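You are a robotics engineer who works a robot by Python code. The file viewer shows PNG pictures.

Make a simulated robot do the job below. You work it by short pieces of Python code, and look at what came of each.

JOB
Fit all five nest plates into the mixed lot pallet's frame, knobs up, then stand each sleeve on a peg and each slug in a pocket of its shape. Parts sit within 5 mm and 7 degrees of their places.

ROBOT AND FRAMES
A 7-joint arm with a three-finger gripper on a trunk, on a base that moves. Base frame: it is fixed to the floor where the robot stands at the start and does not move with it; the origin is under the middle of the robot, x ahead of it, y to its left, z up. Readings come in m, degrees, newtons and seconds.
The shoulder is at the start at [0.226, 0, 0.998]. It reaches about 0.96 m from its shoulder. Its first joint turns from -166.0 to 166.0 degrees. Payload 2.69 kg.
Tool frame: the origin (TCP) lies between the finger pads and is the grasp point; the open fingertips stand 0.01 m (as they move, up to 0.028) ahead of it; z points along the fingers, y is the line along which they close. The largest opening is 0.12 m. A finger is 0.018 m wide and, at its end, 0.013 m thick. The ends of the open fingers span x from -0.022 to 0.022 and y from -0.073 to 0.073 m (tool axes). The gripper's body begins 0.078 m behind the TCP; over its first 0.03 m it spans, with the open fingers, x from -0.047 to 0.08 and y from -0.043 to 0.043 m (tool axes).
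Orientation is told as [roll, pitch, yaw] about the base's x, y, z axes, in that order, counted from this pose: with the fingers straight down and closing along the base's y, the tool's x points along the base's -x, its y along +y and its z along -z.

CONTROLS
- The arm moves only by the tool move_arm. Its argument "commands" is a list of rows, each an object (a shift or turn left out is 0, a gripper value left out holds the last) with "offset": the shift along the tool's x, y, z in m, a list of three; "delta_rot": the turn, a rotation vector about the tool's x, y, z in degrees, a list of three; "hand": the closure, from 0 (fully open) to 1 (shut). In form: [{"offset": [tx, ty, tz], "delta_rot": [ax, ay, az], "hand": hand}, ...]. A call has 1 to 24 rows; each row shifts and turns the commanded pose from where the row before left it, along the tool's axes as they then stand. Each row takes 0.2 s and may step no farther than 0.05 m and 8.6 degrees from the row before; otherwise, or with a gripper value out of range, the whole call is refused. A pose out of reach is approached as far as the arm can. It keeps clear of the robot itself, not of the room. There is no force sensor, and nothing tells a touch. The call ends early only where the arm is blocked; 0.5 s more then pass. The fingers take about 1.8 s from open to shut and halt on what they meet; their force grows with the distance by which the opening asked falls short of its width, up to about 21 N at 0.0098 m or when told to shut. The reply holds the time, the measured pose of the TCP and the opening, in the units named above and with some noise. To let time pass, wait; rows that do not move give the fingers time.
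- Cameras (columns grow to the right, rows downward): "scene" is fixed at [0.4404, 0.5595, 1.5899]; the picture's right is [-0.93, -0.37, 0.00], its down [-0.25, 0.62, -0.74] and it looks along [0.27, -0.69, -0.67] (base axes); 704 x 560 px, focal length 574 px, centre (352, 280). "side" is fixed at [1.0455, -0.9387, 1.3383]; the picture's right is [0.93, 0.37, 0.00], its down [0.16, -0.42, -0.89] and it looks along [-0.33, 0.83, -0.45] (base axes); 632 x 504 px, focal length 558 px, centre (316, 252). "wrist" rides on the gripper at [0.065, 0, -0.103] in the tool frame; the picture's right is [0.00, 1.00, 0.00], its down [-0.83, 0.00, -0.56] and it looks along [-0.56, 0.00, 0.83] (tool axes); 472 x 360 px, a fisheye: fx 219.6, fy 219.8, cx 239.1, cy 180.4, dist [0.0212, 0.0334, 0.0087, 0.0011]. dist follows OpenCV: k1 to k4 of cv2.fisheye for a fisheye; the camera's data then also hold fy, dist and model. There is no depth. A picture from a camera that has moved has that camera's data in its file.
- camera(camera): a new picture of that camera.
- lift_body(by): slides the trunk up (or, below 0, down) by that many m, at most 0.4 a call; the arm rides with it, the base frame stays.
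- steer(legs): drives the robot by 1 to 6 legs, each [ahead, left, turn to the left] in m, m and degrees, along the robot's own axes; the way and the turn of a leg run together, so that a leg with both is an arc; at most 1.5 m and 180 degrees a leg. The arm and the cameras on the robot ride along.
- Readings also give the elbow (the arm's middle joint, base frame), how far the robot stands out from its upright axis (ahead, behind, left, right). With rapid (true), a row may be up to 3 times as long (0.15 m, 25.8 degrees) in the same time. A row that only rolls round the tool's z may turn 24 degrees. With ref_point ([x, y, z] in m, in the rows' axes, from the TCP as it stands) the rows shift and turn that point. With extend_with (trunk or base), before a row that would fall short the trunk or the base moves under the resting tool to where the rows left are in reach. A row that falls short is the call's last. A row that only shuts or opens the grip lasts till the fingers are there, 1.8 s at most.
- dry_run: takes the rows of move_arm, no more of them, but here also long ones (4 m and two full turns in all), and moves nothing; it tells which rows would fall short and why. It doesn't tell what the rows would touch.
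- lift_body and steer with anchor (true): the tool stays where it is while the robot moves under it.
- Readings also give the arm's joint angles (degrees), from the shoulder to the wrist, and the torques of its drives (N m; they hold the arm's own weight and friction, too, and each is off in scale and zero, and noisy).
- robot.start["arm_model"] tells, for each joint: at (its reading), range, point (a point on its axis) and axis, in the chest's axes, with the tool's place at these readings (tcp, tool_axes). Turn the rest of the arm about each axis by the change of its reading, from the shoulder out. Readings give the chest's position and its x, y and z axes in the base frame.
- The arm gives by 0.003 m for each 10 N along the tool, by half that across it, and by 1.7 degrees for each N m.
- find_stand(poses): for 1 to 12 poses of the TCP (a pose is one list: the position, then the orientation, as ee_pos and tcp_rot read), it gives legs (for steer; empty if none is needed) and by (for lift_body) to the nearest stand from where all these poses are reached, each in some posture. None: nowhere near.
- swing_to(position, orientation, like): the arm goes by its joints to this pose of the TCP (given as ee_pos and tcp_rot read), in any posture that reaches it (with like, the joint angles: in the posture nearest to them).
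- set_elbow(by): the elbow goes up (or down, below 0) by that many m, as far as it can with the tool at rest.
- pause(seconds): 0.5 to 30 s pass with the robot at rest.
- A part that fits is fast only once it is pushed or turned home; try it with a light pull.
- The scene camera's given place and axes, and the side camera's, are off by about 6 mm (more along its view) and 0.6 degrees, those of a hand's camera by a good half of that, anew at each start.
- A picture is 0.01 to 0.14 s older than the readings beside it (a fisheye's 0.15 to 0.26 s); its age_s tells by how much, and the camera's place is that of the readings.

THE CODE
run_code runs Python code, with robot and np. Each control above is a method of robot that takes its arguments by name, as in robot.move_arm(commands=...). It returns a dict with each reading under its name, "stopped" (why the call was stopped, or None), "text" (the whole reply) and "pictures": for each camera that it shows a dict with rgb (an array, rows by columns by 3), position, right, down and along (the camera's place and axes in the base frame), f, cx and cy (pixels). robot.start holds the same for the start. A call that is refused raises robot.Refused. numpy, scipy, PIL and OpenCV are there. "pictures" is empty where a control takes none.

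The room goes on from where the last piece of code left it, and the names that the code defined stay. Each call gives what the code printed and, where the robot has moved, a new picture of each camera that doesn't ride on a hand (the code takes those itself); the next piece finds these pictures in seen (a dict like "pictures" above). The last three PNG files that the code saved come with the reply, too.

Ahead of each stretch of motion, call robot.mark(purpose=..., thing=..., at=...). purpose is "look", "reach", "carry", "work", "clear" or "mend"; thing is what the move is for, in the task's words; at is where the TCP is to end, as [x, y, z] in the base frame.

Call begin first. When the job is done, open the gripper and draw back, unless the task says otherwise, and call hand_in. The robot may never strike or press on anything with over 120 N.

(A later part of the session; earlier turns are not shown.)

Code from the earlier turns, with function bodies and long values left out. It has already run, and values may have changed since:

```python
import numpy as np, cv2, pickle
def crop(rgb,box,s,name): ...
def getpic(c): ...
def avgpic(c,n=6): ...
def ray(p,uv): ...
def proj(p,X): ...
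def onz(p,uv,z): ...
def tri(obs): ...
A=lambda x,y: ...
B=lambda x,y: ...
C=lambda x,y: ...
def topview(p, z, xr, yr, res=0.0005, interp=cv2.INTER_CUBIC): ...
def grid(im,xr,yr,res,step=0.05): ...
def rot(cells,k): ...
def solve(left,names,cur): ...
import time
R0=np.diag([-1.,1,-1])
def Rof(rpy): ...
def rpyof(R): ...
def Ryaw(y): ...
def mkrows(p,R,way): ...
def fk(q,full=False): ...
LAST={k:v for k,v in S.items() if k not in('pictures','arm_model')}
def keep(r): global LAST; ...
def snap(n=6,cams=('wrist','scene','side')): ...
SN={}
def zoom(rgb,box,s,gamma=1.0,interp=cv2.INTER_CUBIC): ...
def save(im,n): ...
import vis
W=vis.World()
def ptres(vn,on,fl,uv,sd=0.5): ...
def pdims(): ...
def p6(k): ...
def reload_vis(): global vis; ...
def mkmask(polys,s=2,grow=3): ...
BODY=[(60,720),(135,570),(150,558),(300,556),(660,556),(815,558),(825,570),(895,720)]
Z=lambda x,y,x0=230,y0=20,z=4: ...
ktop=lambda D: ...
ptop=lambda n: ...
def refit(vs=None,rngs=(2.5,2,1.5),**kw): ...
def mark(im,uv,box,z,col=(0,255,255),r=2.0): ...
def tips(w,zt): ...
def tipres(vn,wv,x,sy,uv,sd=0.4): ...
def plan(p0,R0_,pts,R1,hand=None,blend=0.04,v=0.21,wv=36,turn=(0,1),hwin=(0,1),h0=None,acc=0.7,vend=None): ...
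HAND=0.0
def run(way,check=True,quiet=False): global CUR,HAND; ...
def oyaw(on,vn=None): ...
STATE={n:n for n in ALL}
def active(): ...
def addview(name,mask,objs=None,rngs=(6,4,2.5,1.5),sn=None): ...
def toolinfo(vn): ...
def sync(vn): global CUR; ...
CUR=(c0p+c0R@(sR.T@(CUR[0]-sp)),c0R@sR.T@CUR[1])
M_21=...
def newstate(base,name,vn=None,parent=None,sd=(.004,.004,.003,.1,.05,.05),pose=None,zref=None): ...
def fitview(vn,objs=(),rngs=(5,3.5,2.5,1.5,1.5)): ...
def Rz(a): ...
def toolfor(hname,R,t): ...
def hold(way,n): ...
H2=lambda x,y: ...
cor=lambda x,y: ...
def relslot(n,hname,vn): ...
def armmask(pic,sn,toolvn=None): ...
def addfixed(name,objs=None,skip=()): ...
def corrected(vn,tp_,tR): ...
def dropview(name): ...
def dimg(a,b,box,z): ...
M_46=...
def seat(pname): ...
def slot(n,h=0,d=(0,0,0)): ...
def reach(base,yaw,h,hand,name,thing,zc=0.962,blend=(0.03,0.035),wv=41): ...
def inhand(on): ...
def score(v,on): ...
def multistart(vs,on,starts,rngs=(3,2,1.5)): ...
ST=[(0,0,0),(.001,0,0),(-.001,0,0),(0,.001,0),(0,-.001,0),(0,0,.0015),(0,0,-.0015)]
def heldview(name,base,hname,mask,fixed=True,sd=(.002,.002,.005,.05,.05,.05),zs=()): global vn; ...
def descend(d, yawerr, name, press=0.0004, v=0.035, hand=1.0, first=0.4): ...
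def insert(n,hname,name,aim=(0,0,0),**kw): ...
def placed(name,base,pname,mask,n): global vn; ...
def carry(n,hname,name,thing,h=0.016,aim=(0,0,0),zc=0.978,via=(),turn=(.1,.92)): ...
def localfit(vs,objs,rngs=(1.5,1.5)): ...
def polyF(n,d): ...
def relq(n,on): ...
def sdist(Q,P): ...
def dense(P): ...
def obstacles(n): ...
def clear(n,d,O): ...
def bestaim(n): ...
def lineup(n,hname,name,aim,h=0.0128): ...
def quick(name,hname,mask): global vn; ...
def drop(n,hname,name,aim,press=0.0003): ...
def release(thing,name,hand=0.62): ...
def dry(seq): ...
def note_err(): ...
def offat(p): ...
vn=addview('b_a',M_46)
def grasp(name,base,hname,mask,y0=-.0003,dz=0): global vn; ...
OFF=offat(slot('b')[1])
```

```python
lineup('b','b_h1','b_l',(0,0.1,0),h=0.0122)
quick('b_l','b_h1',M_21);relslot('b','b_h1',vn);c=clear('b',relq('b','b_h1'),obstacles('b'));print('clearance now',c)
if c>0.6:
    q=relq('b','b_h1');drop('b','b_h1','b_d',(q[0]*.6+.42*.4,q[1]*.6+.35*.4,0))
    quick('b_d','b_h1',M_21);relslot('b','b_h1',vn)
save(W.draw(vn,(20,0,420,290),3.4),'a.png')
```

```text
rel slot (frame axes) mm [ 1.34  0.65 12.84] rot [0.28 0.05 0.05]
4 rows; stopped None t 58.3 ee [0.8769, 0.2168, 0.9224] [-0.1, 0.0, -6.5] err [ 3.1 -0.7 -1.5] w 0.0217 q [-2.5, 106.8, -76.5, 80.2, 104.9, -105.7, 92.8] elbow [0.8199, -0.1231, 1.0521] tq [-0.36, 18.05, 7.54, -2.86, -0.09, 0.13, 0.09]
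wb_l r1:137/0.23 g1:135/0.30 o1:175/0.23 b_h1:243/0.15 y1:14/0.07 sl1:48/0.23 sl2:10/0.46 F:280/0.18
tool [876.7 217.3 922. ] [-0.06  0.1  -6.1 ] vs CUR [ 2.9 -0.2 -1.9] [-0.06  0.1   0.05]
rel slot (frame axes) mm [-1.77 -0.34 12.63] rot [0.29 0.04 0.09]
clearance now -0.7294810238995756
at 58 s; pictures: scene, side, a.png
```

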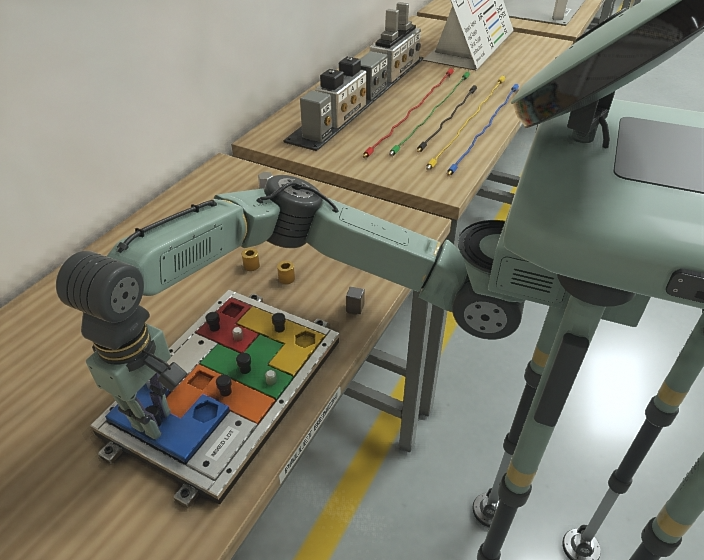

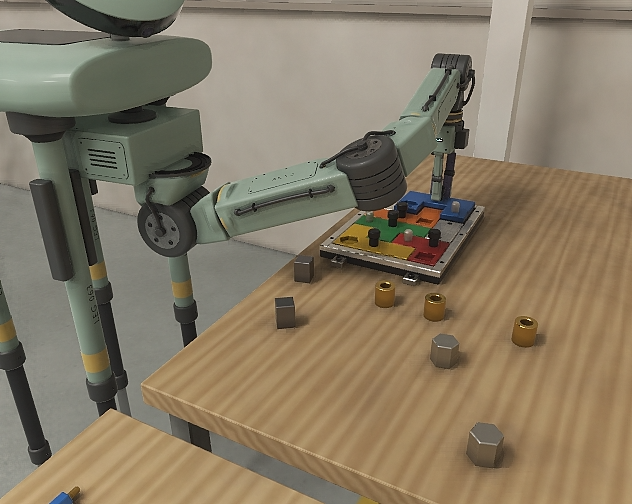

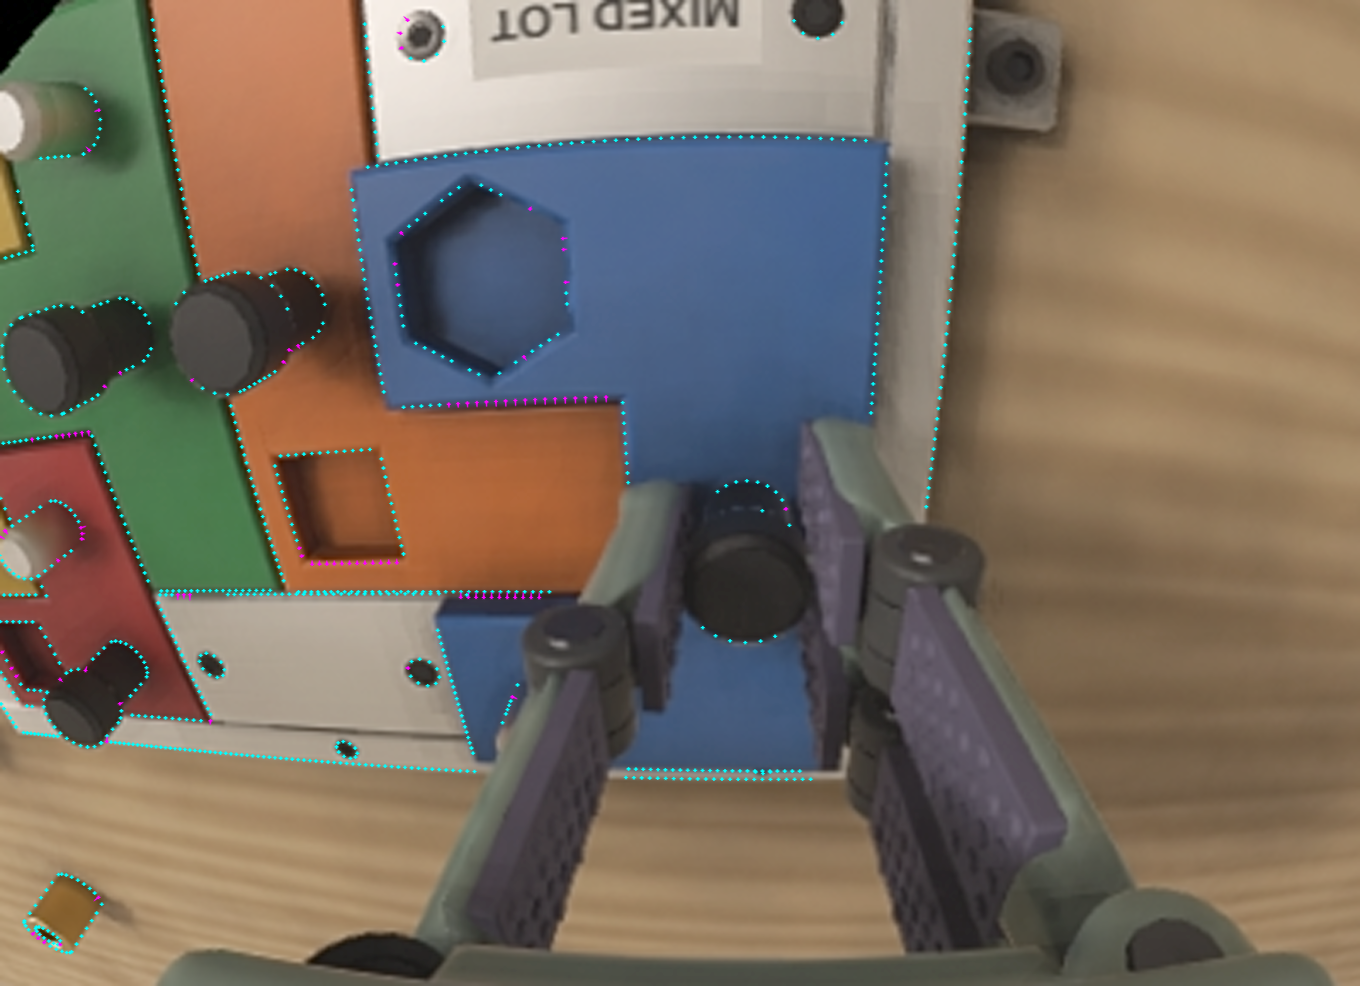

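```python
def enter(n,hname,name,aim,h=0.0072):
    d,e=relslot(n,hname,vn);F=W.objRT('F')[0];d=F@(d-np.array([aim[0]*1e-3,aim[1]*1e-3,h]))
    way=[(CUR[0]-np.array([d[0],d[1],d[2]*s]),CUR[1],1.0) for s in(.05,.5,1,1,1)]
    r=run(way);SN[name]=snap(6)
dropview('b_l') if False else None
enter('b','b_h1','b_e',(0.0,0.3,0))
quick('b_e','b_h1',M_21);relslot('b','b_h1',vn);c=clear('b',relq('b','b_h1'),obstacles('b'));print('clearance now',c)
save(W.draw(vn,(20,0,420,290),3.4),'a.png')
```

```text
rel slot (frame axes) mm [-1.77 -0.34 12.63] rot [0.29 0.04 0.09]
5 rows; stopped None t 59.4 ee [0.881, 0.2182, 0.9191] [-0.1, 0.0, -6.6] err [5.3 0.2 0.7] w 0.0217 q [-2.5, 106.4, -76.8, 80.1, 104.5, -105.5, 92.6] elbow [0.8223, -0.121, 1.0486] tq [-0.06, 17.72, 7.99, -2.73, 0.0, 0.1, 0.18]
wb_e r1:137/0.20 g1:120/0.33 o1:176/0.24 b_h1:247/0.20 y1:13/0.04 sl1:50/0.23 sl2:8/0.50 F:278/0.19
tool [878.9 218.4 918.7] [-0.08  0.1  -6.1 ] vs CUR [3.3 0.4 0.3] [-0.08  0.1   0.04]
rel slot (frame axes) mm [0.33 0.93 9.35] rot [0.28 0.04 0.08]
clearance now 0.8091172822119006
at 59 s; pictures: scene, side, a.png
```

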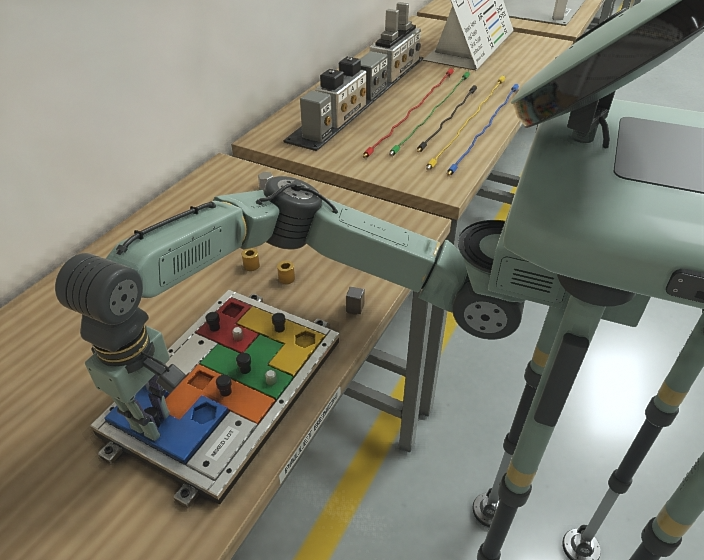

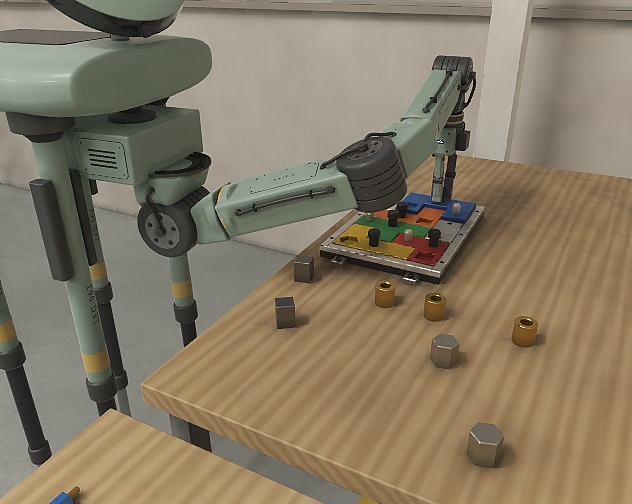

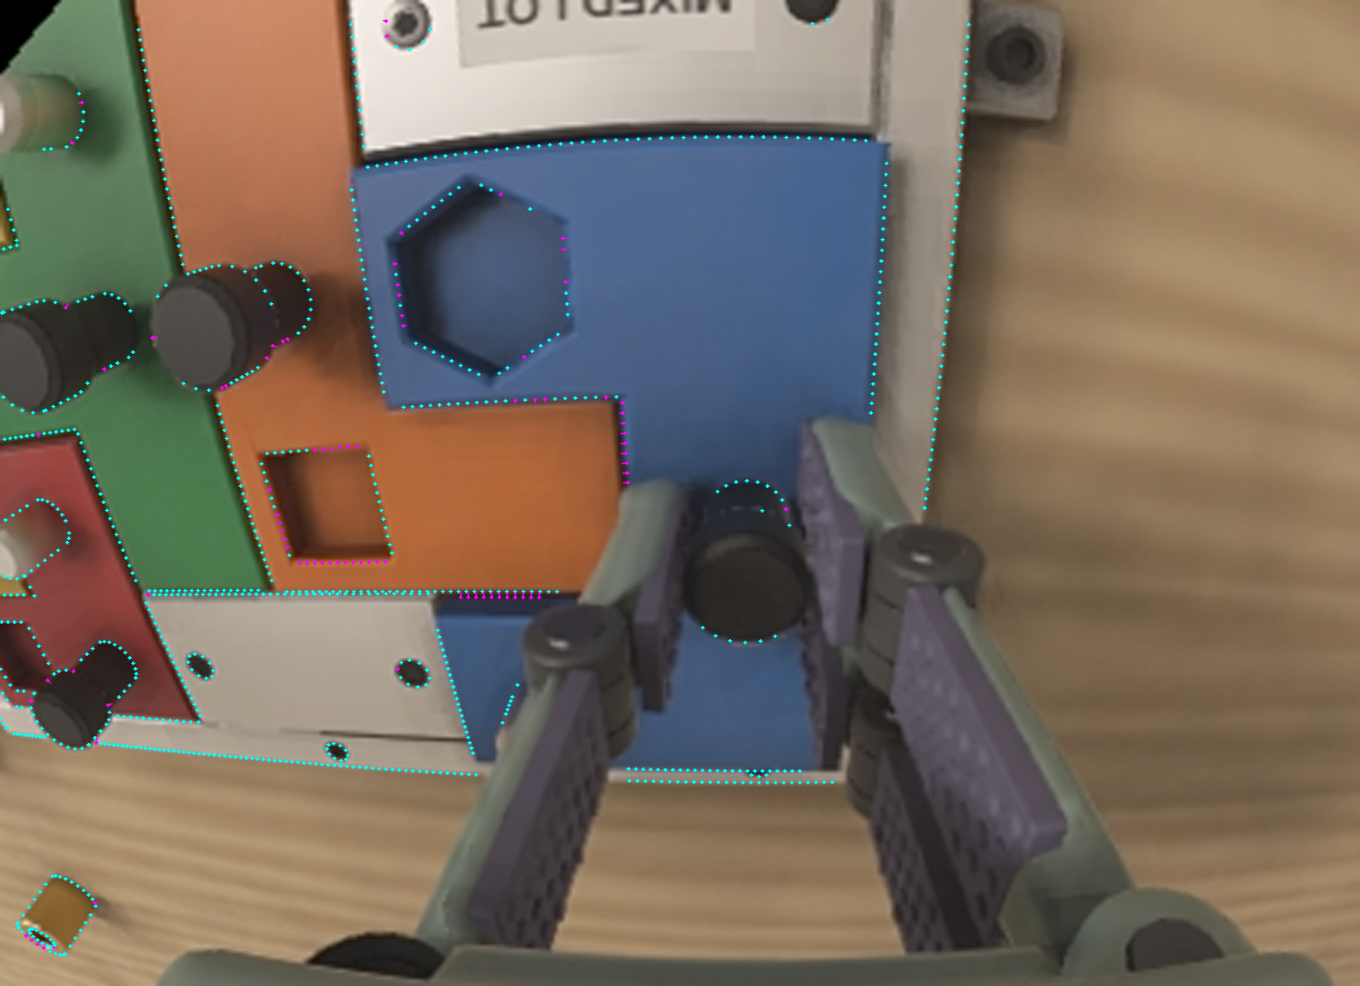

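```python
drop('b','b_h1','b_d',(0.35,0.5,0),press=0.0006)
quick('b_d','b_h1',M_21);relslot('b','b_h1',vn)
save(W.draw(vn,(20,0,420,290),3.4),'a.png');save(zoom(SN['b_d']['scene']['rgb'],(85,330,260,480),6,.8),'b.png')
```

```text
rel slot (frame axes) mm [0.33 0.93 9.35] rot [0.28 0.04 0.08]
6 rows; stopped None t 60.7 ee [0.8793, 0.2176, 0.9097] [-0.2, 0.0, -6.6] err [3.7 0.  1.2] w 0.0217 q [-2.2, 105.6, -77.0, 81.0, 104.0, -105.0, 92.9] elbow [0.825, -0.126, 1.0426] tq [0.22, 17.25, 7.67, -1.54, -0.22, 0.25, 0.09]
wb_d r1:139/0.20 g1:103/0.32 o1:175/0.29 b_h1:233/0.27 y1:10/0.07 sl1:48/0.23 sl2:4/0.69 F:353/0.21
tool [879.  217.1 909.6] [-0.09  0.15 -6.12] vs CUR [ 3.3 -0.5  1.1] [-0.09  0.15  0.02]
rel slot (frame axes) mm [ 0.45 -0.34  0.2 ] rot [0.27 0.09 0.06]
at 61 s; pictures: scene, side, a.png, b.png
```

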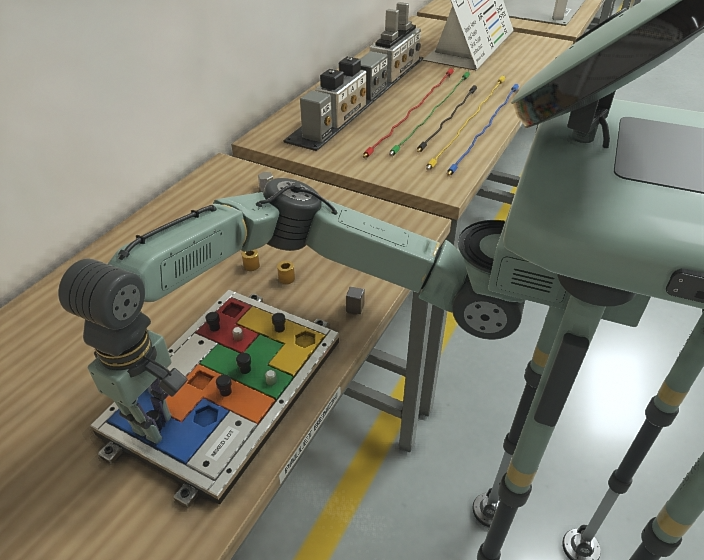

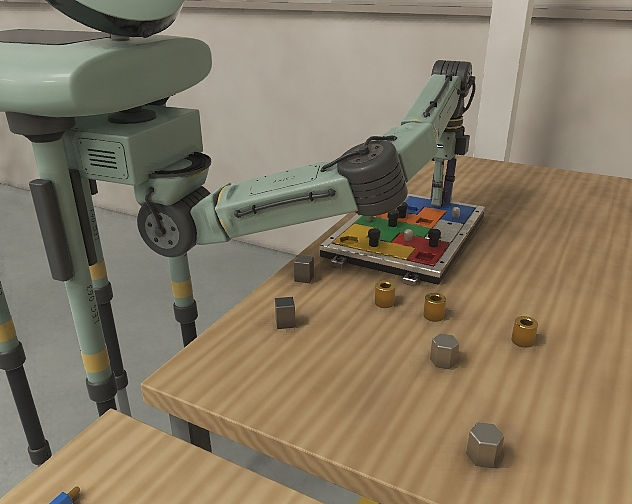

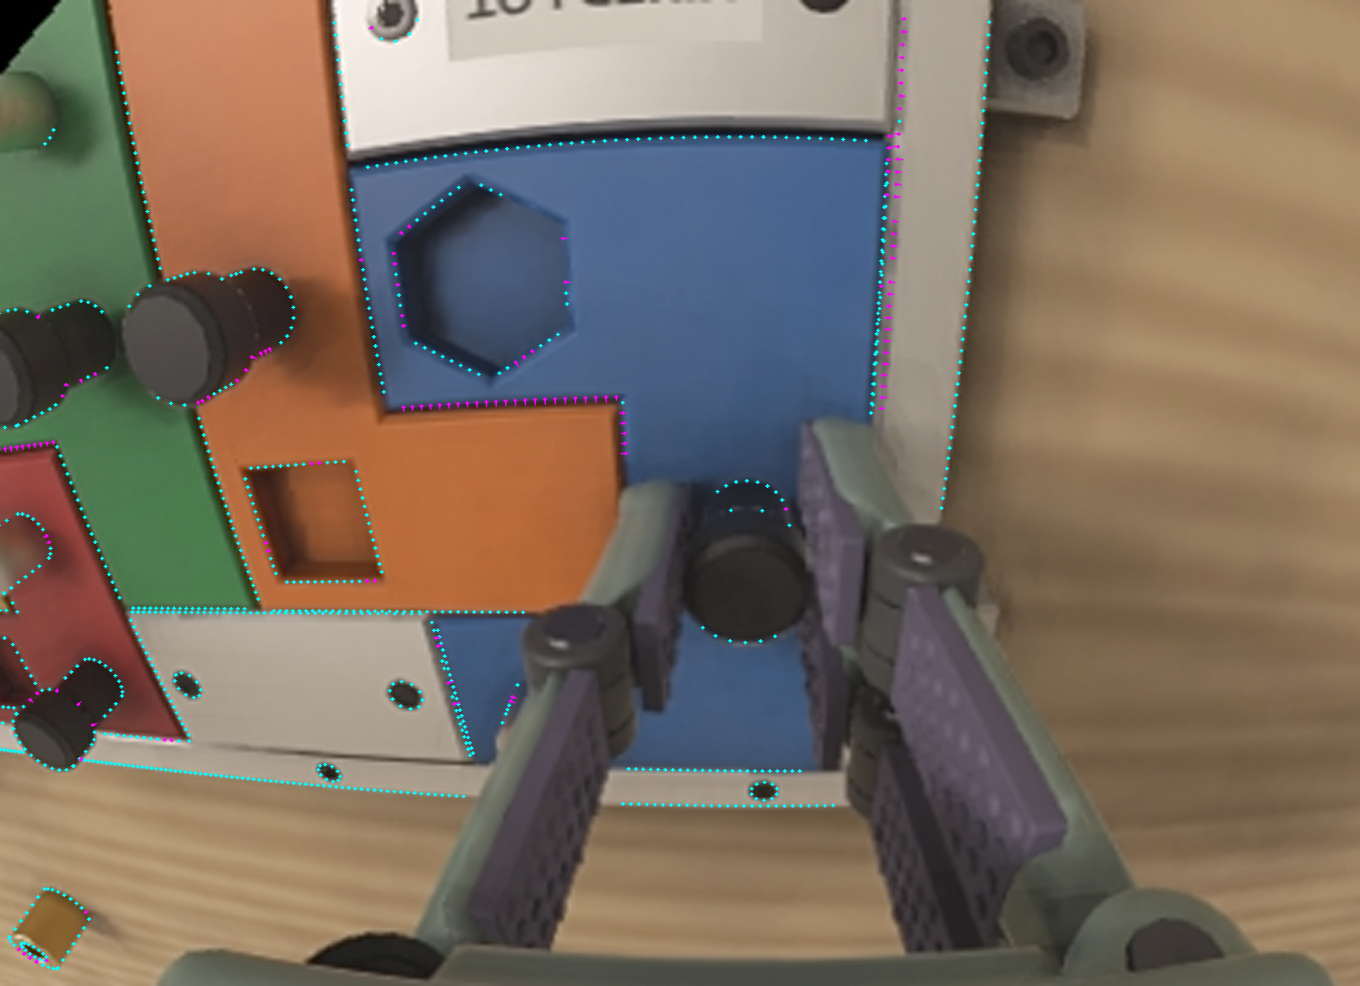

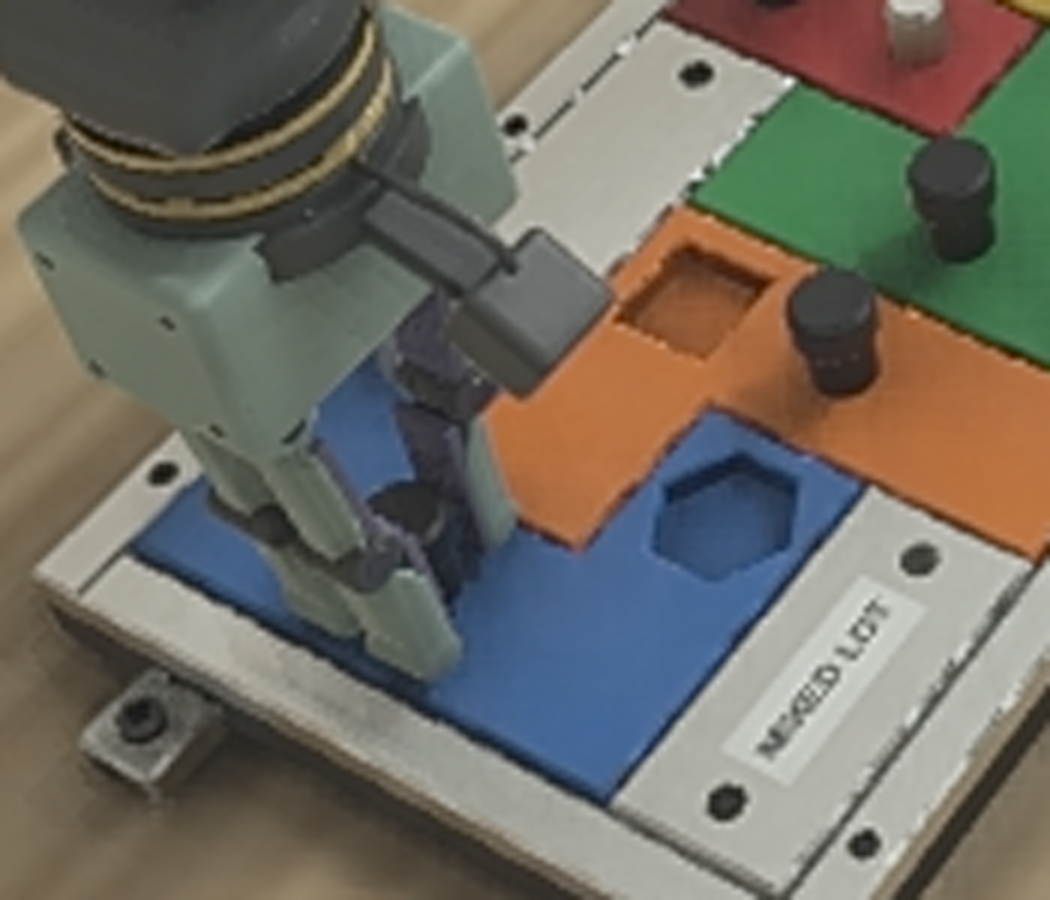

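```python
release('blue nest plate','b_o')
for v in('b_l','b_e','b_d'): dropview(v)
placed('b_o','b0','b1',M_46,'b');seat('b1')
t0=time.time();refit(rngs=(1.5,1.5));print(time.time()-t0);pdims();print({n:relq(n,n+'1').round(2) for n in 'rygob'})
for k in['sl1','sl2','sl3','hex1','hex2','sq1','sq2','F','wrist']:print(k,p6(k))
save(W.draw(vn,(20,0,420,290),3.4),'a.png')
save(np.hstack([zoom(SN['o_a']['wrist']['rgb'],(335,0,435,100),6,.8),zoom(SN['g_g']['wrist']['rgb'],(190,30,290,130),6,.8)]),'b.png')
save(np.hstack([zoom(SN['g_o']['wrist']['rgb'],(50,40,150,140),6,.8),zoom(SN['r_g']['wrist']['rgb'],(135,45,235,145),6,.8)]),'c.png')
```

```text
1 rows; stopped None t 61.5 ee [0.8799, 0.2179, 0.9086] [-0.2, 0.0, -6.6] err [4.3 0.3 0.1] w 0.0459 q [-2.1, 105.5, -77.1, 81.1, 104.0, -104.9, 92.9] elbow [0.8224, -0.1247, 1.0433] tq [0.26, 17.37, 7.26, -2.2, -0.11, 0.24, 0.12]
scene_b_o r1:123/0.21 g1:117/0.18 o1:72/0.26 b1:44/0.31 y1:109/0.16 F:397/0.11
side_b_o r1:105/0.19 g1:17/0.08 o1:35/0.13 b1:47/0.14 y1:80/0.20 F:231/0.11
wb_o r1:136/0.24 g1:98/0.32 o1:169/0.20 b1:263/0.22 y1:10/0.11 sl1:50/0.24 sl2:3/0.65 F:336/0.25
tool [879.  217.  908.5] [-0.09  0.15 -6.14] vs CUR [ 3.4 -0.6  0. ] [-0.09  0.15  0.  ]
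rel slot (frame axes) mm [ 0.51 -0.64  0.12] rot [-0.05  0.04  0.01]
20.711777448654175
p=49.99(0.03) g=0.67(0.03) tp=10.50(0.08) rb=1.39(0.09) hr=11.14(0.03) hz0=16.67(0.19) hz1=30.14(0.15) hrb=2.57(0.26) sr=8.37(0.04) pr=7.80(0.04) ph=20.71(0.31) prb=4.07(0.53) hexp=33.48(0.07) sqp=29.98(0.07) pd=5.00(0.00) slr=15.88(0.04) slh=32.30(0.10) srb=-0.73(0.14) sli=8.49(0.07) hexs=31.64(0.10) hexh=34.23(0.16) sqs=27.52(0.13) sqh=37.83(0.16) grb=-0.05(0.20) e=1.07(0.05) eb=0.66(0.04) ww=15.15(0.06) wh=9.72(0.07) frb=0.40(0.14) bx=108.40(0.07) by=129.92(0.09) br=3.63(0.03) br2=4.64(0.03) bh=1.26(0.07) bb=36.99(0.05) zt=848.32(0.35) fb=14.33(0.11) a_y=0.76(0.50) a_b=0.04(0.64) a_o=0.28(0.39) a_r=0.48(0.32) bo=0.00(1.00) bo2=0.00(1.00) fw=60.67(0.19) fz=10.34(0.38) fx=0.39(0.11) ft=-0.77(0.11) bkh=11.53(0.08) mat=1.87(0.11) {'scene': np.float64(0.11), 'side': np.float64(0.12), 'wrist': np.float64(0.07)}
{'r': array([ 0.38,  0.34, -0.14]), 'y': array([ 0.78,  0.49, -0.13]), 'g': array([-0.07,  0.45, -0.14]), 'o': array([ 0.48,  0.58, -0.18]), 'b': array([ 0.66, -0.64,  0.02])}
sl1 [1082.73 -201.1     0.      0.      0.      0.  ]
sl2 [ 948.19 -182.09    0.      0.      0.      0.  ]
sl3 [ 865.36 -172.48    0.      0.      0.      0.  ]
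hex1 [1054.18 -446.07    0.    -19.03    0.      0.  ]
hex2 [ 982.55 -291.2     0.    -24.44    0.      0.  ]
sq1 [ 738.76 -285.43    0.     29.73    0.      0.  ]
sq2 [ 711.87 -145.98    0.      6.67    0.      0.  ]
F [840.7   95.34   0.    -6.31   0.     0.  ]
wrist [ 2.65 -0.68 -1.1  -0.03 -0.16 -0.08]
at 62 s; pictures: scene, side, a.png, b.png, c.png
```

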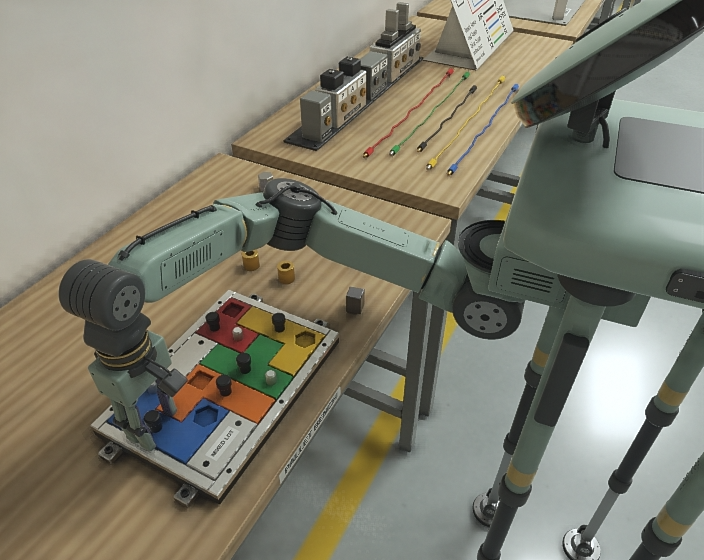

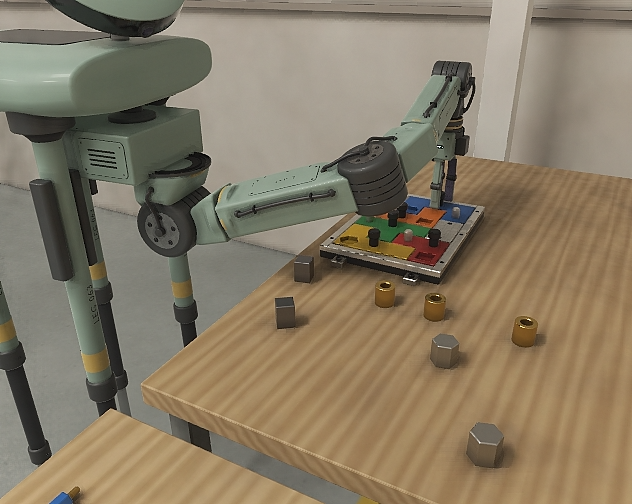

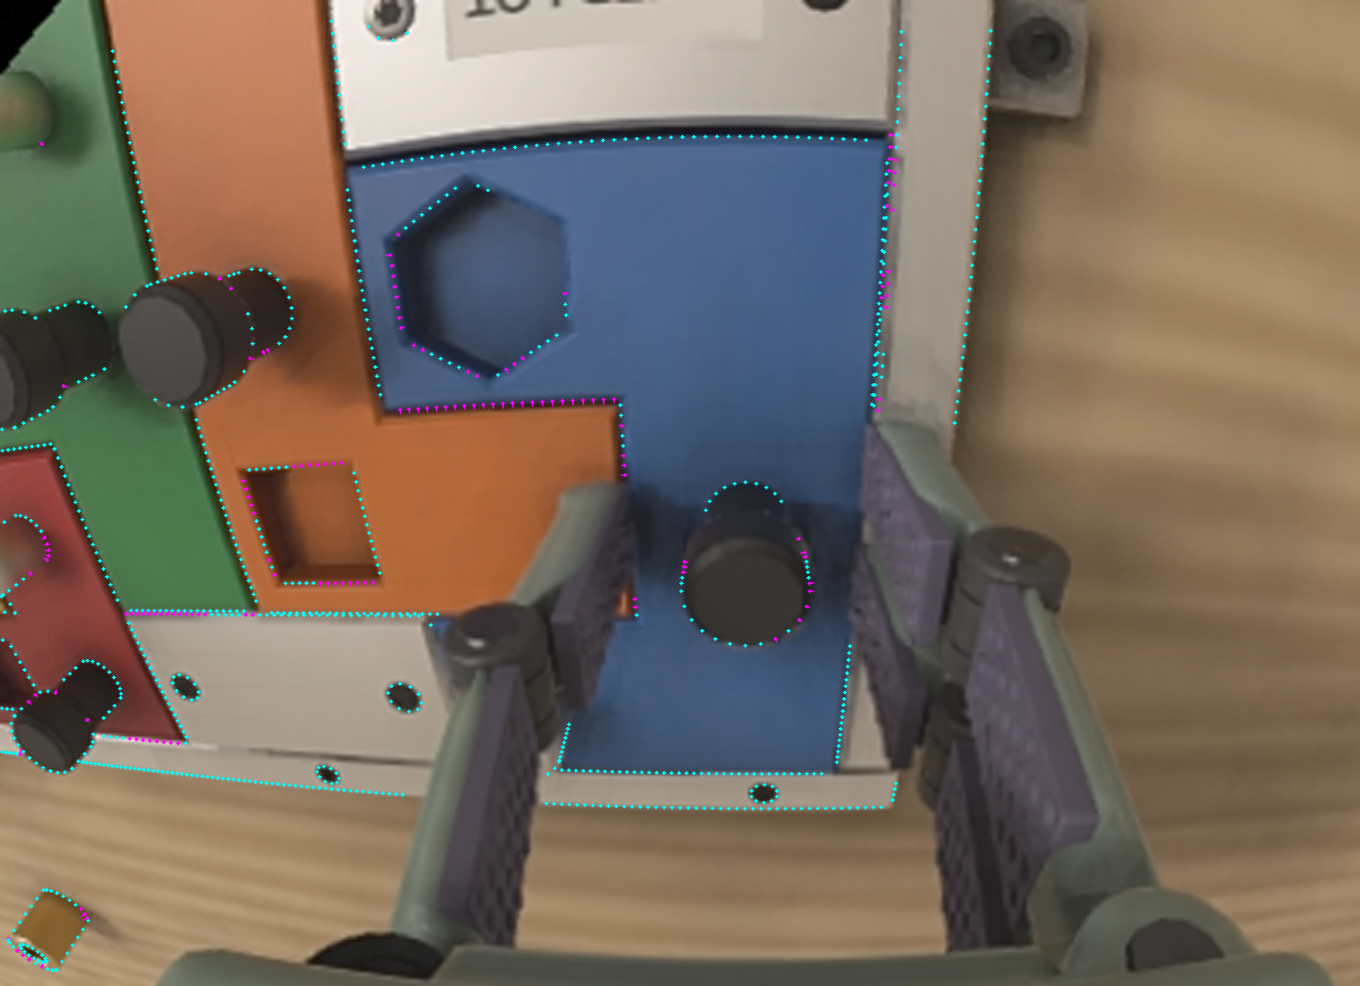

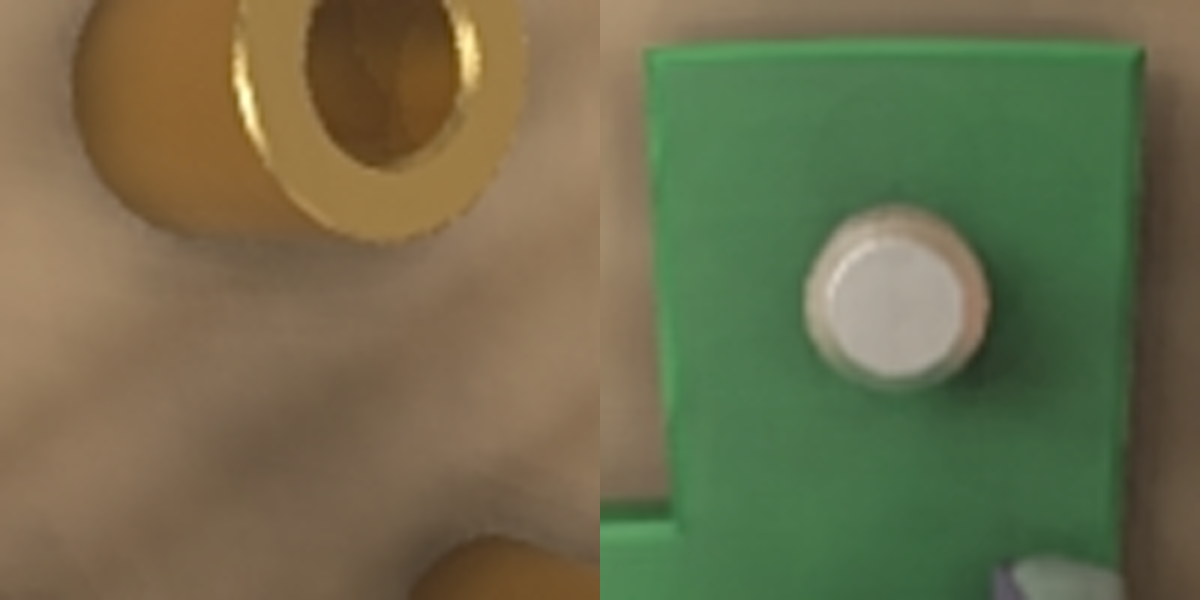

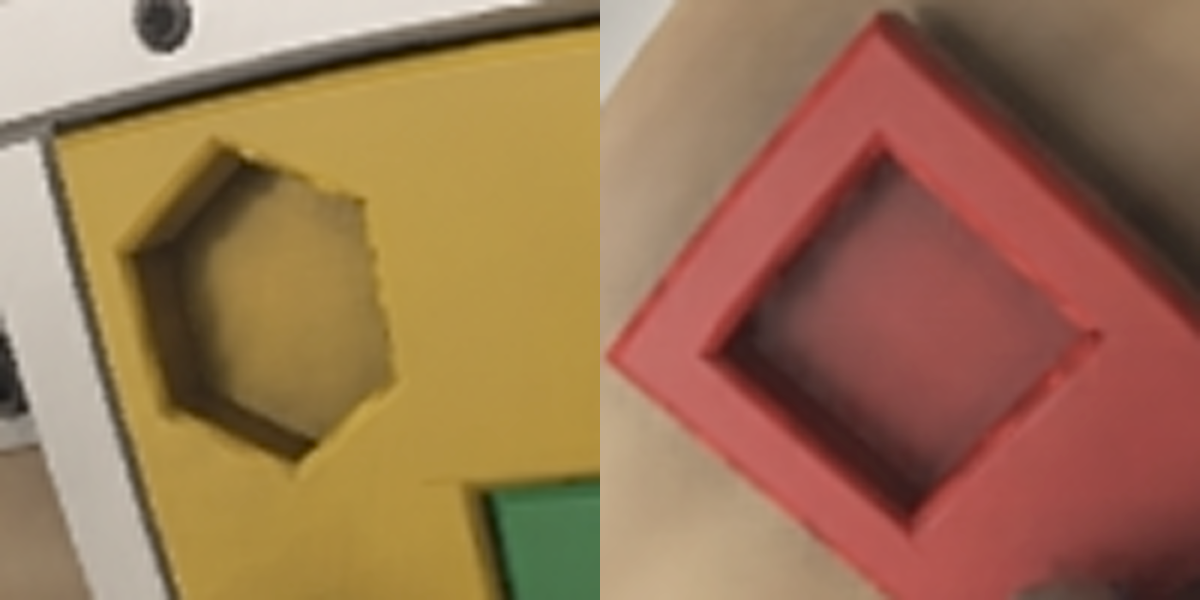

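```python
def fmask(w):
    d=(w-0.0212)*1e3
    Lp=np.array([(440,283),(447,300),(442,360),(434,418),(415,418),(400,450),(368,555),(220,565),(283,548),(352,405),(347,375),(360,357),(385,352),(405,290)],float)
    Ls=np.array([-1.45,-1.4,-1.5,-2.0,-2.1,-1.95,-1.0,0,-.6,-2.05,-2.1,-2.1,-1.85,-1.35])
    Rp=np.array([(510,247),(552,250),(578,308),(608,312),(620,335),(615,362),(700,520),(760,535),(778,562),(568,562),(538,470),(535,452),(520,452),(508,370),(515,330),(508,290)],float)
    Rs=np.array([1.7,1.62,1.95,2.2,2.25,2.25,.9,0,0,1.05,2.15,1.9,1.87,1.4,1.3,1.6])
    Lp[:,0]+=Ls*d;Rp[:,0]+=Rs*d
    return mkmask([BODY,Lp,Rp],grow=2)
for k in('srb','grb'): W.v[k]=W.m[k]=0.0005;W.sd[k]=0.0001
FY=np.degrees(W.v[('F',3)])
def site(n,kind):
    R,t=W.objRT(n+'1');p=W.v['p'];c=np.array(vis.pegs[n] if kind=='peg' else vis.pock[n][1])*p
    return R,t+R@np.array([c[0],c[1],W.v['tp']])
for n in 'brg':print(n,site(n,'peg')[1])
for n in 'ybor':print(n,site(n,'pocket')[1])
OFF=offat(W.objRT('sl1')[1]);print(OFF)
r=reach('sl1',FY,0.038,0.535,'s1_a','sleeve',zc=0.962,blend=(0.028,0.04))
vn=addview('s1_a',fmask(LAST['grip_width']));W.stats([vn]);toolinfo(vn);inhand('sl1');note_err()
save(W.draw(vn,(0,0,472,290),3),'a.png')
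```

```text
b [0.92406874 0.16094882 0.87502787]
r [0.85775058 0.01848662 0.87495419]
g [0.7634215  0.07933201 0.87505855]
y [ 0.75329861 -0.02010801  0.87495841]
b [0.82469693 0.17189058 0.87503217]
o [0.86882028 0.11780721 0.87511664]
r [ 0.9018118  -0.03679308  0.87489619]
[ 0.00134566 -0.00217143  0.00009258]
18 rows; stopped None t 65.2 ee [1.0824, -0.2018, 0.8861] [-0.1, 0.0, -6.5] err [ 1.  -2.9 -0.1] w 0.0562 q [38.8, 104.0, -80.4, 69.9, 100.1, -103.8, 39.6] elbow [0.772, -0.3628, 1.0346] tq [-0.04, 19.35, 6.98, -1.1, -0.25, 0.13, 0.13]
ws1_a sl1:67/0.41 hex1:10/0.19 hex2:40/0.18
tool [1082.4 -202.4  887.9] [-0.16  0.23 -6.2 ] vs CUR [ 1.  -3.5  1.6] [-0.16  0.23  0.1 ]
sl1 under hand [  0.37   1.45 -39.53] [ 0.13 -0.25  6.2 ]
at 65 s; pictures: scene, side, a.png
```

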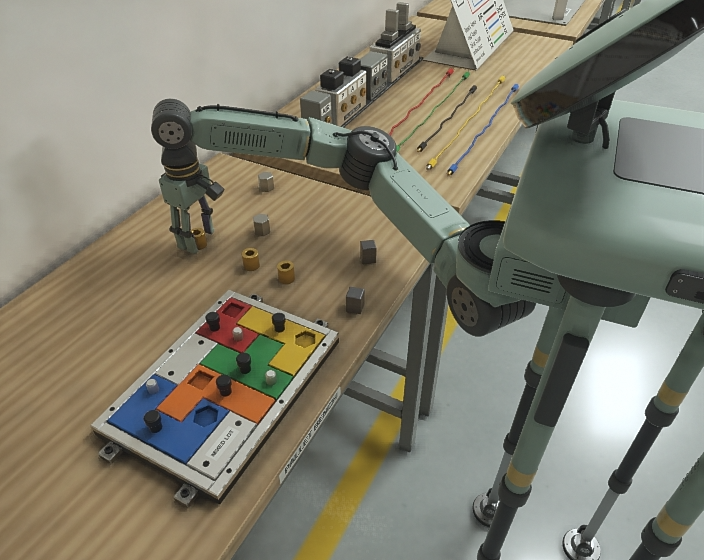

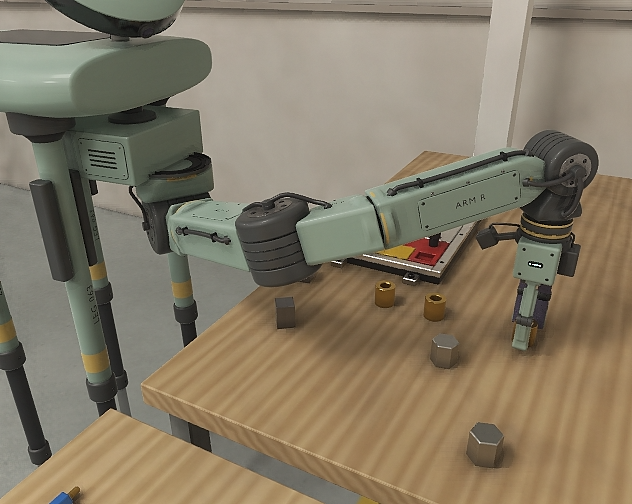

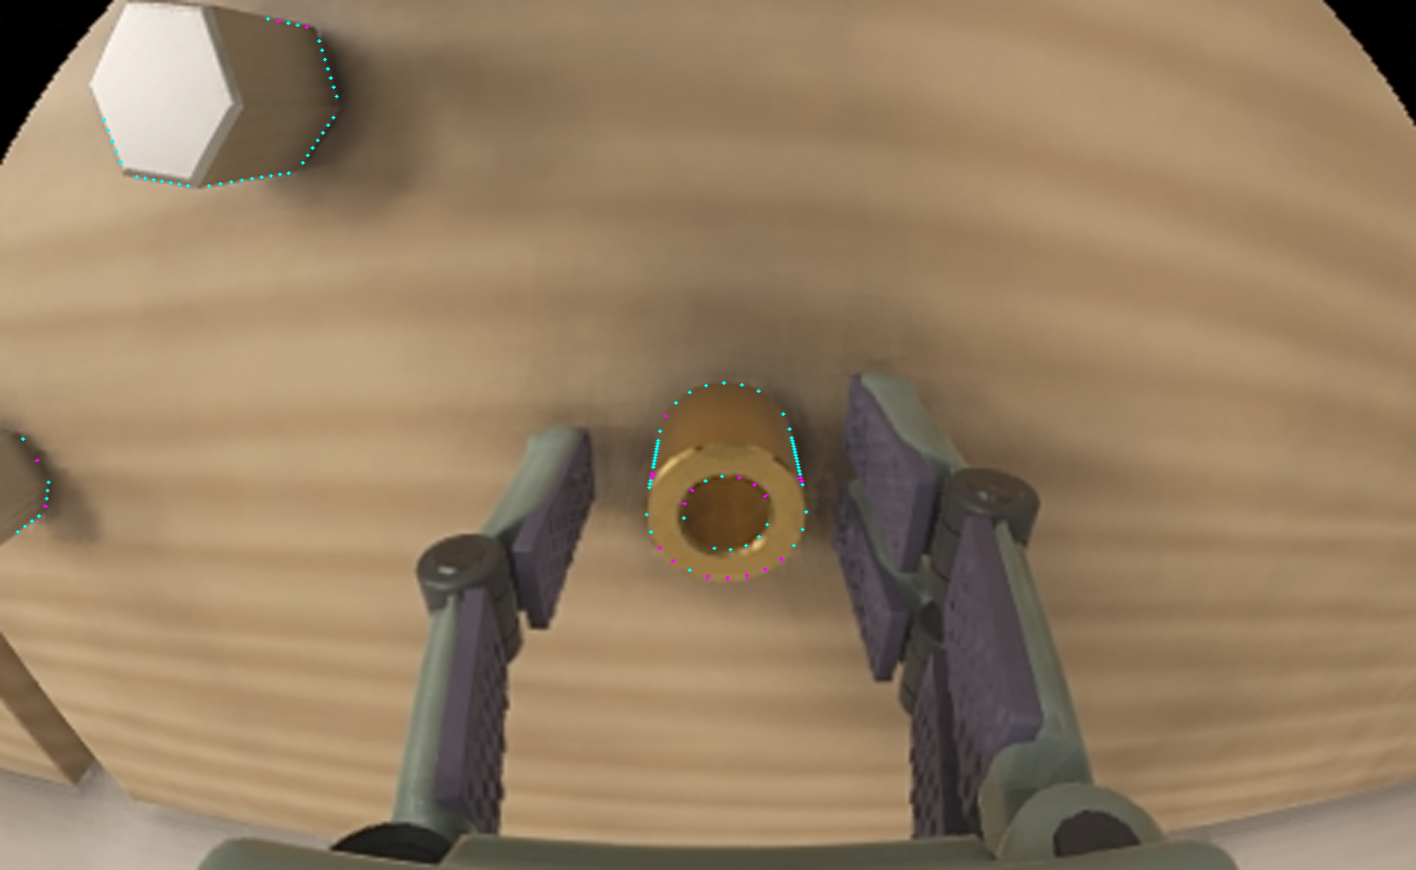

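```python
def dimfit(dims,objs,vs,rngs=(2.5,2,1.5)):
    for rng in rngs:
        for k in[k for k in W.obs if k[1] in objs]: W.measure(k[0],rng,only=[k[1]])
        W.solve(free=lambda k:k in dims or(isinstance(k,tuple) and (k[0] in objs or k[0] in vs)),keys=[k for k in W.obs if k[1] in objs or k[0] in vs],c=rng/3)
    print({k:round(W.v[k]*1e3,2) for k in dims})
W.v['sli']=.0089
dimfit(['slh','sli','slr'],['sl1','sl2','sl3'],[vn]);inhand('sl1')
def graspP(name,base,hname,y0=0,shift=False):
    global vn
    A_,b=W.tool(vn);t=W.objRT(STATE[base],vn)[1];Ah=A_@R0;e=Ah.T@(t-b)
    d=Ah@np.array([e[0] if abs(e[0])>1.6e-3 else 0,e[1] if abs(e[1])>2.5e-3 else 0,0])*.8;p=CUR[0]+d
    r=run(([(p,CUR[1],HAND+.06)] if d.any() else [])+[(p,CUR[1],1.0)]*2);SN[name]=snap(6)
    prev=vn;newstate(base,hname,prev,'hand',sd=(.002,.001,.0005,.05,.005,.005))
    W.v[(hname,1)]=W.m[(hname,1)]=y0
    if d.any(): W.v[(hname,0)]=W.m[(hname,0)]=0
    vn='w'+name;W.view(vn,'wrist',SN[name]['wrist'],active(),fmask(LAST['grip_width']))
    W.views[vn]['skip']={hname};fitview(vn,rngs=(4,3,2,1.5));W.views[vn]['skip']=set()
    multistart([vn],hname,ST[:5]);W.stats([vn]);print('in hand',p6(hname))
graspP('s1_g','sl1','s1_h0')
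save(W.draw(vn,(170,100,310,240),7),'a.png')
```

```text
{'slh': np.float64(32.58), 'sli': np.float64(8.58), 'slr': np.float64(16.01)}
sl1 under hand [  0.31   1.37 -39.53] [ 0.12 -0.25  6.16]
2 rows; stopped None t 66.4 ee [1.0822, -0.202, 0.8861] [0.0, 0.0, -6.5] err [ 0.8 -3.1 -0.1] w 0.0319 q [38.9, 103.9, -80.3, 70.0, 100.1, -103.7, 39.6] elbow [0.772, -0.3628, 1.0346] tq [0.12, 18.87, 7.09, -1.25, -0.22, 0.2, 0.15]
ws1_g hex1:11/0.22 hex2:40/0.18 s1_h0:28/0.20
in hand [  0.06  -0.34 -39.36   6.16   0.19  -0.27]
at 66 s; pictures: scene, side, a.png
```

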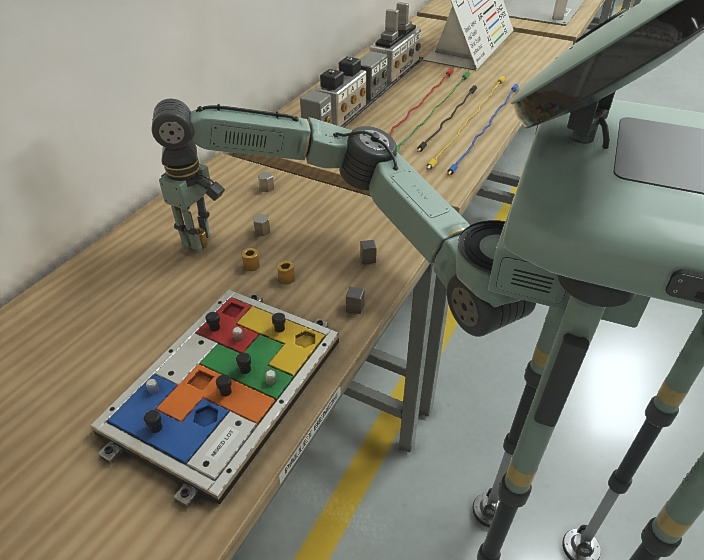

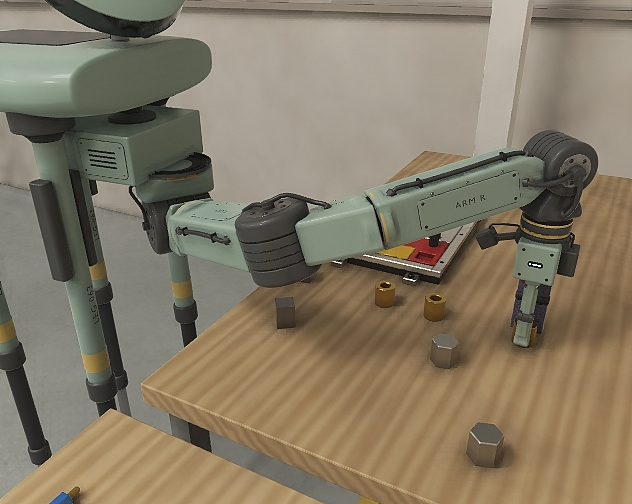

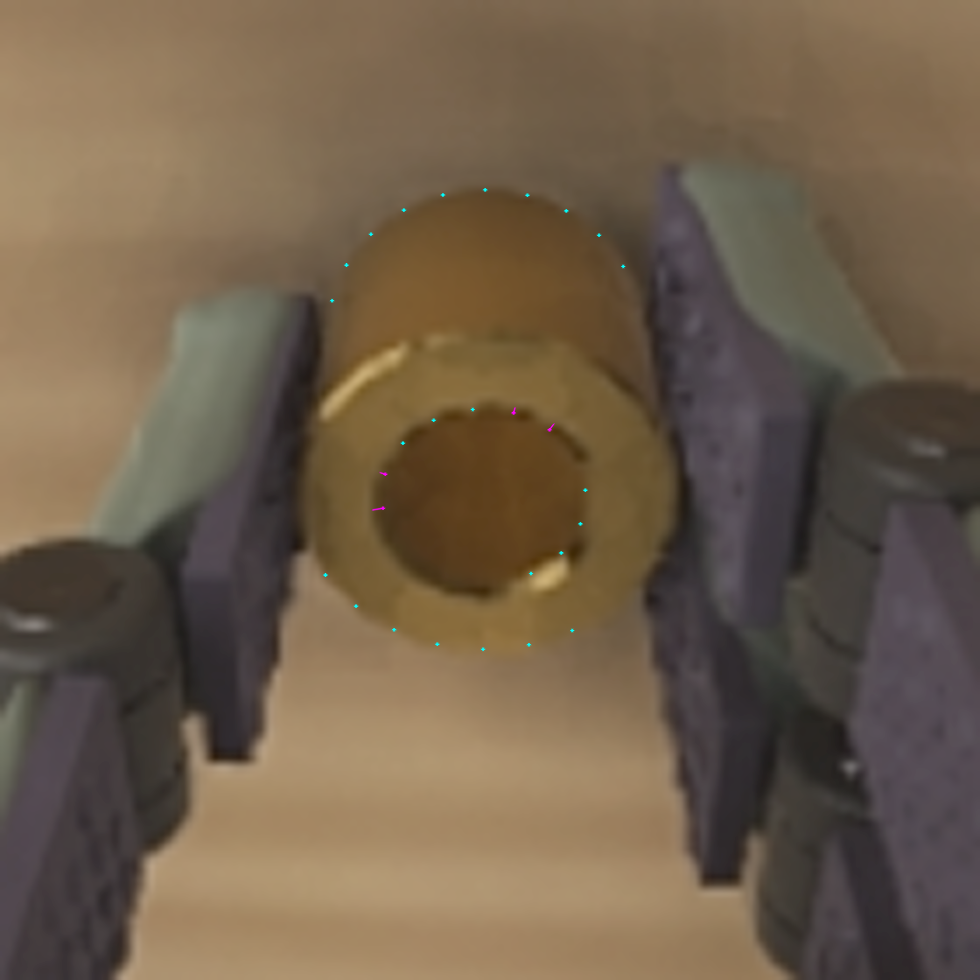

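```python
def carryP(hname,tgt,yaw,h,name,thing,zc=0.972,depth=0.0,bias=(0,0,0)):
    th=W.get(hname)[:3];Rt=Ryaw(yaw);fin=tgt-(Rt@R0)@th;tp_=fin+[0,0,h]
    robot.mark(purpose='carry',thing=thing,at=[float(v) for v in fin-[0,0,depth]]);tp_=tp_-offat(tp_)+np.array(bias)
    way=plan(*CUR,[[*CUR[0][:2],zc],[*tp_[:2],zc],tp_],Rt,blend=[0.04,0.025],turn=(.1,.88),hand=1.0,wv=40)
    r=run(hold(way,min(3,24-len(way))));SN[name]=snap(6)
def relsite(hname,n,kind):
    R,t=W.objRT(hname,vn);A_,b=site(n,kind);d=t-b;z=R[:,2]
    ye=np.degrees(np.arctan2(R[1,0],R[0,0])-np.arctan2(A_[1,0],A_[0,0]));per={'sq':90,'hex':60,'sl':1e-6}[W.objs[hname]['t']];ye=(ye+per/2)%per-per/2
    print('rel',n,kind,(d*1e3).round(2),'yaw',round(ye,2),'lean',np.degrees(z[:2]).round(2));return d,ye
def heldP(name,base,hname):
    global vn
    prev=vn;old=STATE[base];newstate(base,hname,prev,'hand',sd=(.0007,.0004,.0007,.02,.01,.01));vn='w'+name
    W.view(vn,'wrist',SN[name]['wrist'],active(),fmask(LAST['grip_width']))
    W.views[vn]['skip']={hname};fitview(vn,rngs=(5,3,2,1.5));W.views[vn]['skip']=set()
    vs=[vn]+addfixed(name,skip=[o for o in active() if o!=hname and W.objs[o]['parent']!='F' and o!='F'])
    multistart(vs,hname,ST[:1],rngs=(2,1.5))
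    for v in vs:W.measure(v,1.5)
    W.stats(vs);toolinfo(vn);print('in hand before',p6(old),'now',p6(hname))
carryP('s1_h0',site('b','peg')[1],FY,0.0248,'s1_c','sleeve')
heldP('s1_c','sl1','s1_h1');note_err();relsite('s1_h1','b','peg')
save(W.draw(vn,(100,30,380,260),4.5),'a.png');save(W.draw('scene_s1_c',(100,330,220,430),9),'b.png')
```

```text
17 rows; stopped None t 69.9 ee [0.9259, 0.1616, 0.939] [-0.1, 0.0, -6.6] err [ 5.1 -0.1 -0.1] w 0.0319 q [5.4, 112.8, -80.9, 78.2, 111.1, -102.9, 83.1] elbow [0.81, -0.1689, 1.0821] tq [0.16, 18.21, 7.87, -3.45, -0.06, 0.13, 0.07]
ws1_c r1:173/0.24 g1:79/0.27 o1:191/0.36 b1:141/0.25 y1:29/0.13 s1_h1:31/0.25 sl2:17/0.31 F:420/0.19
scene_s1_c r1:125/0.22 g1:120/0.22 o1:120/0.21 b1:130/0.22 y1:112/0.14 s1_h1:6/0.25 F:492/0.09
side_s1_c r1:105/0.18 g1:72/0.15 o1:66/0.19 b1:66/0.19 y1:100/0.15 s1_h1:8/0.16 F:302/0.10
tool [924.7 161.7 939.3] [-0.09  0.05 -6.11] vs CUR [3.9 0.  0.3] [-0.09  0.05  0.19]
in hand before [  0.06  -0.34 -39.36   6.16   0.19  -0.27] now [ -0.07  -0.19 -39.14   6.16   0.18  -0.26]
rel b peg [ 0.48  0.51 25.18] yaw -0.0 lean [-0.22 -0.06]
at 70 s; pictures: scene, side, a.png, b.png
```

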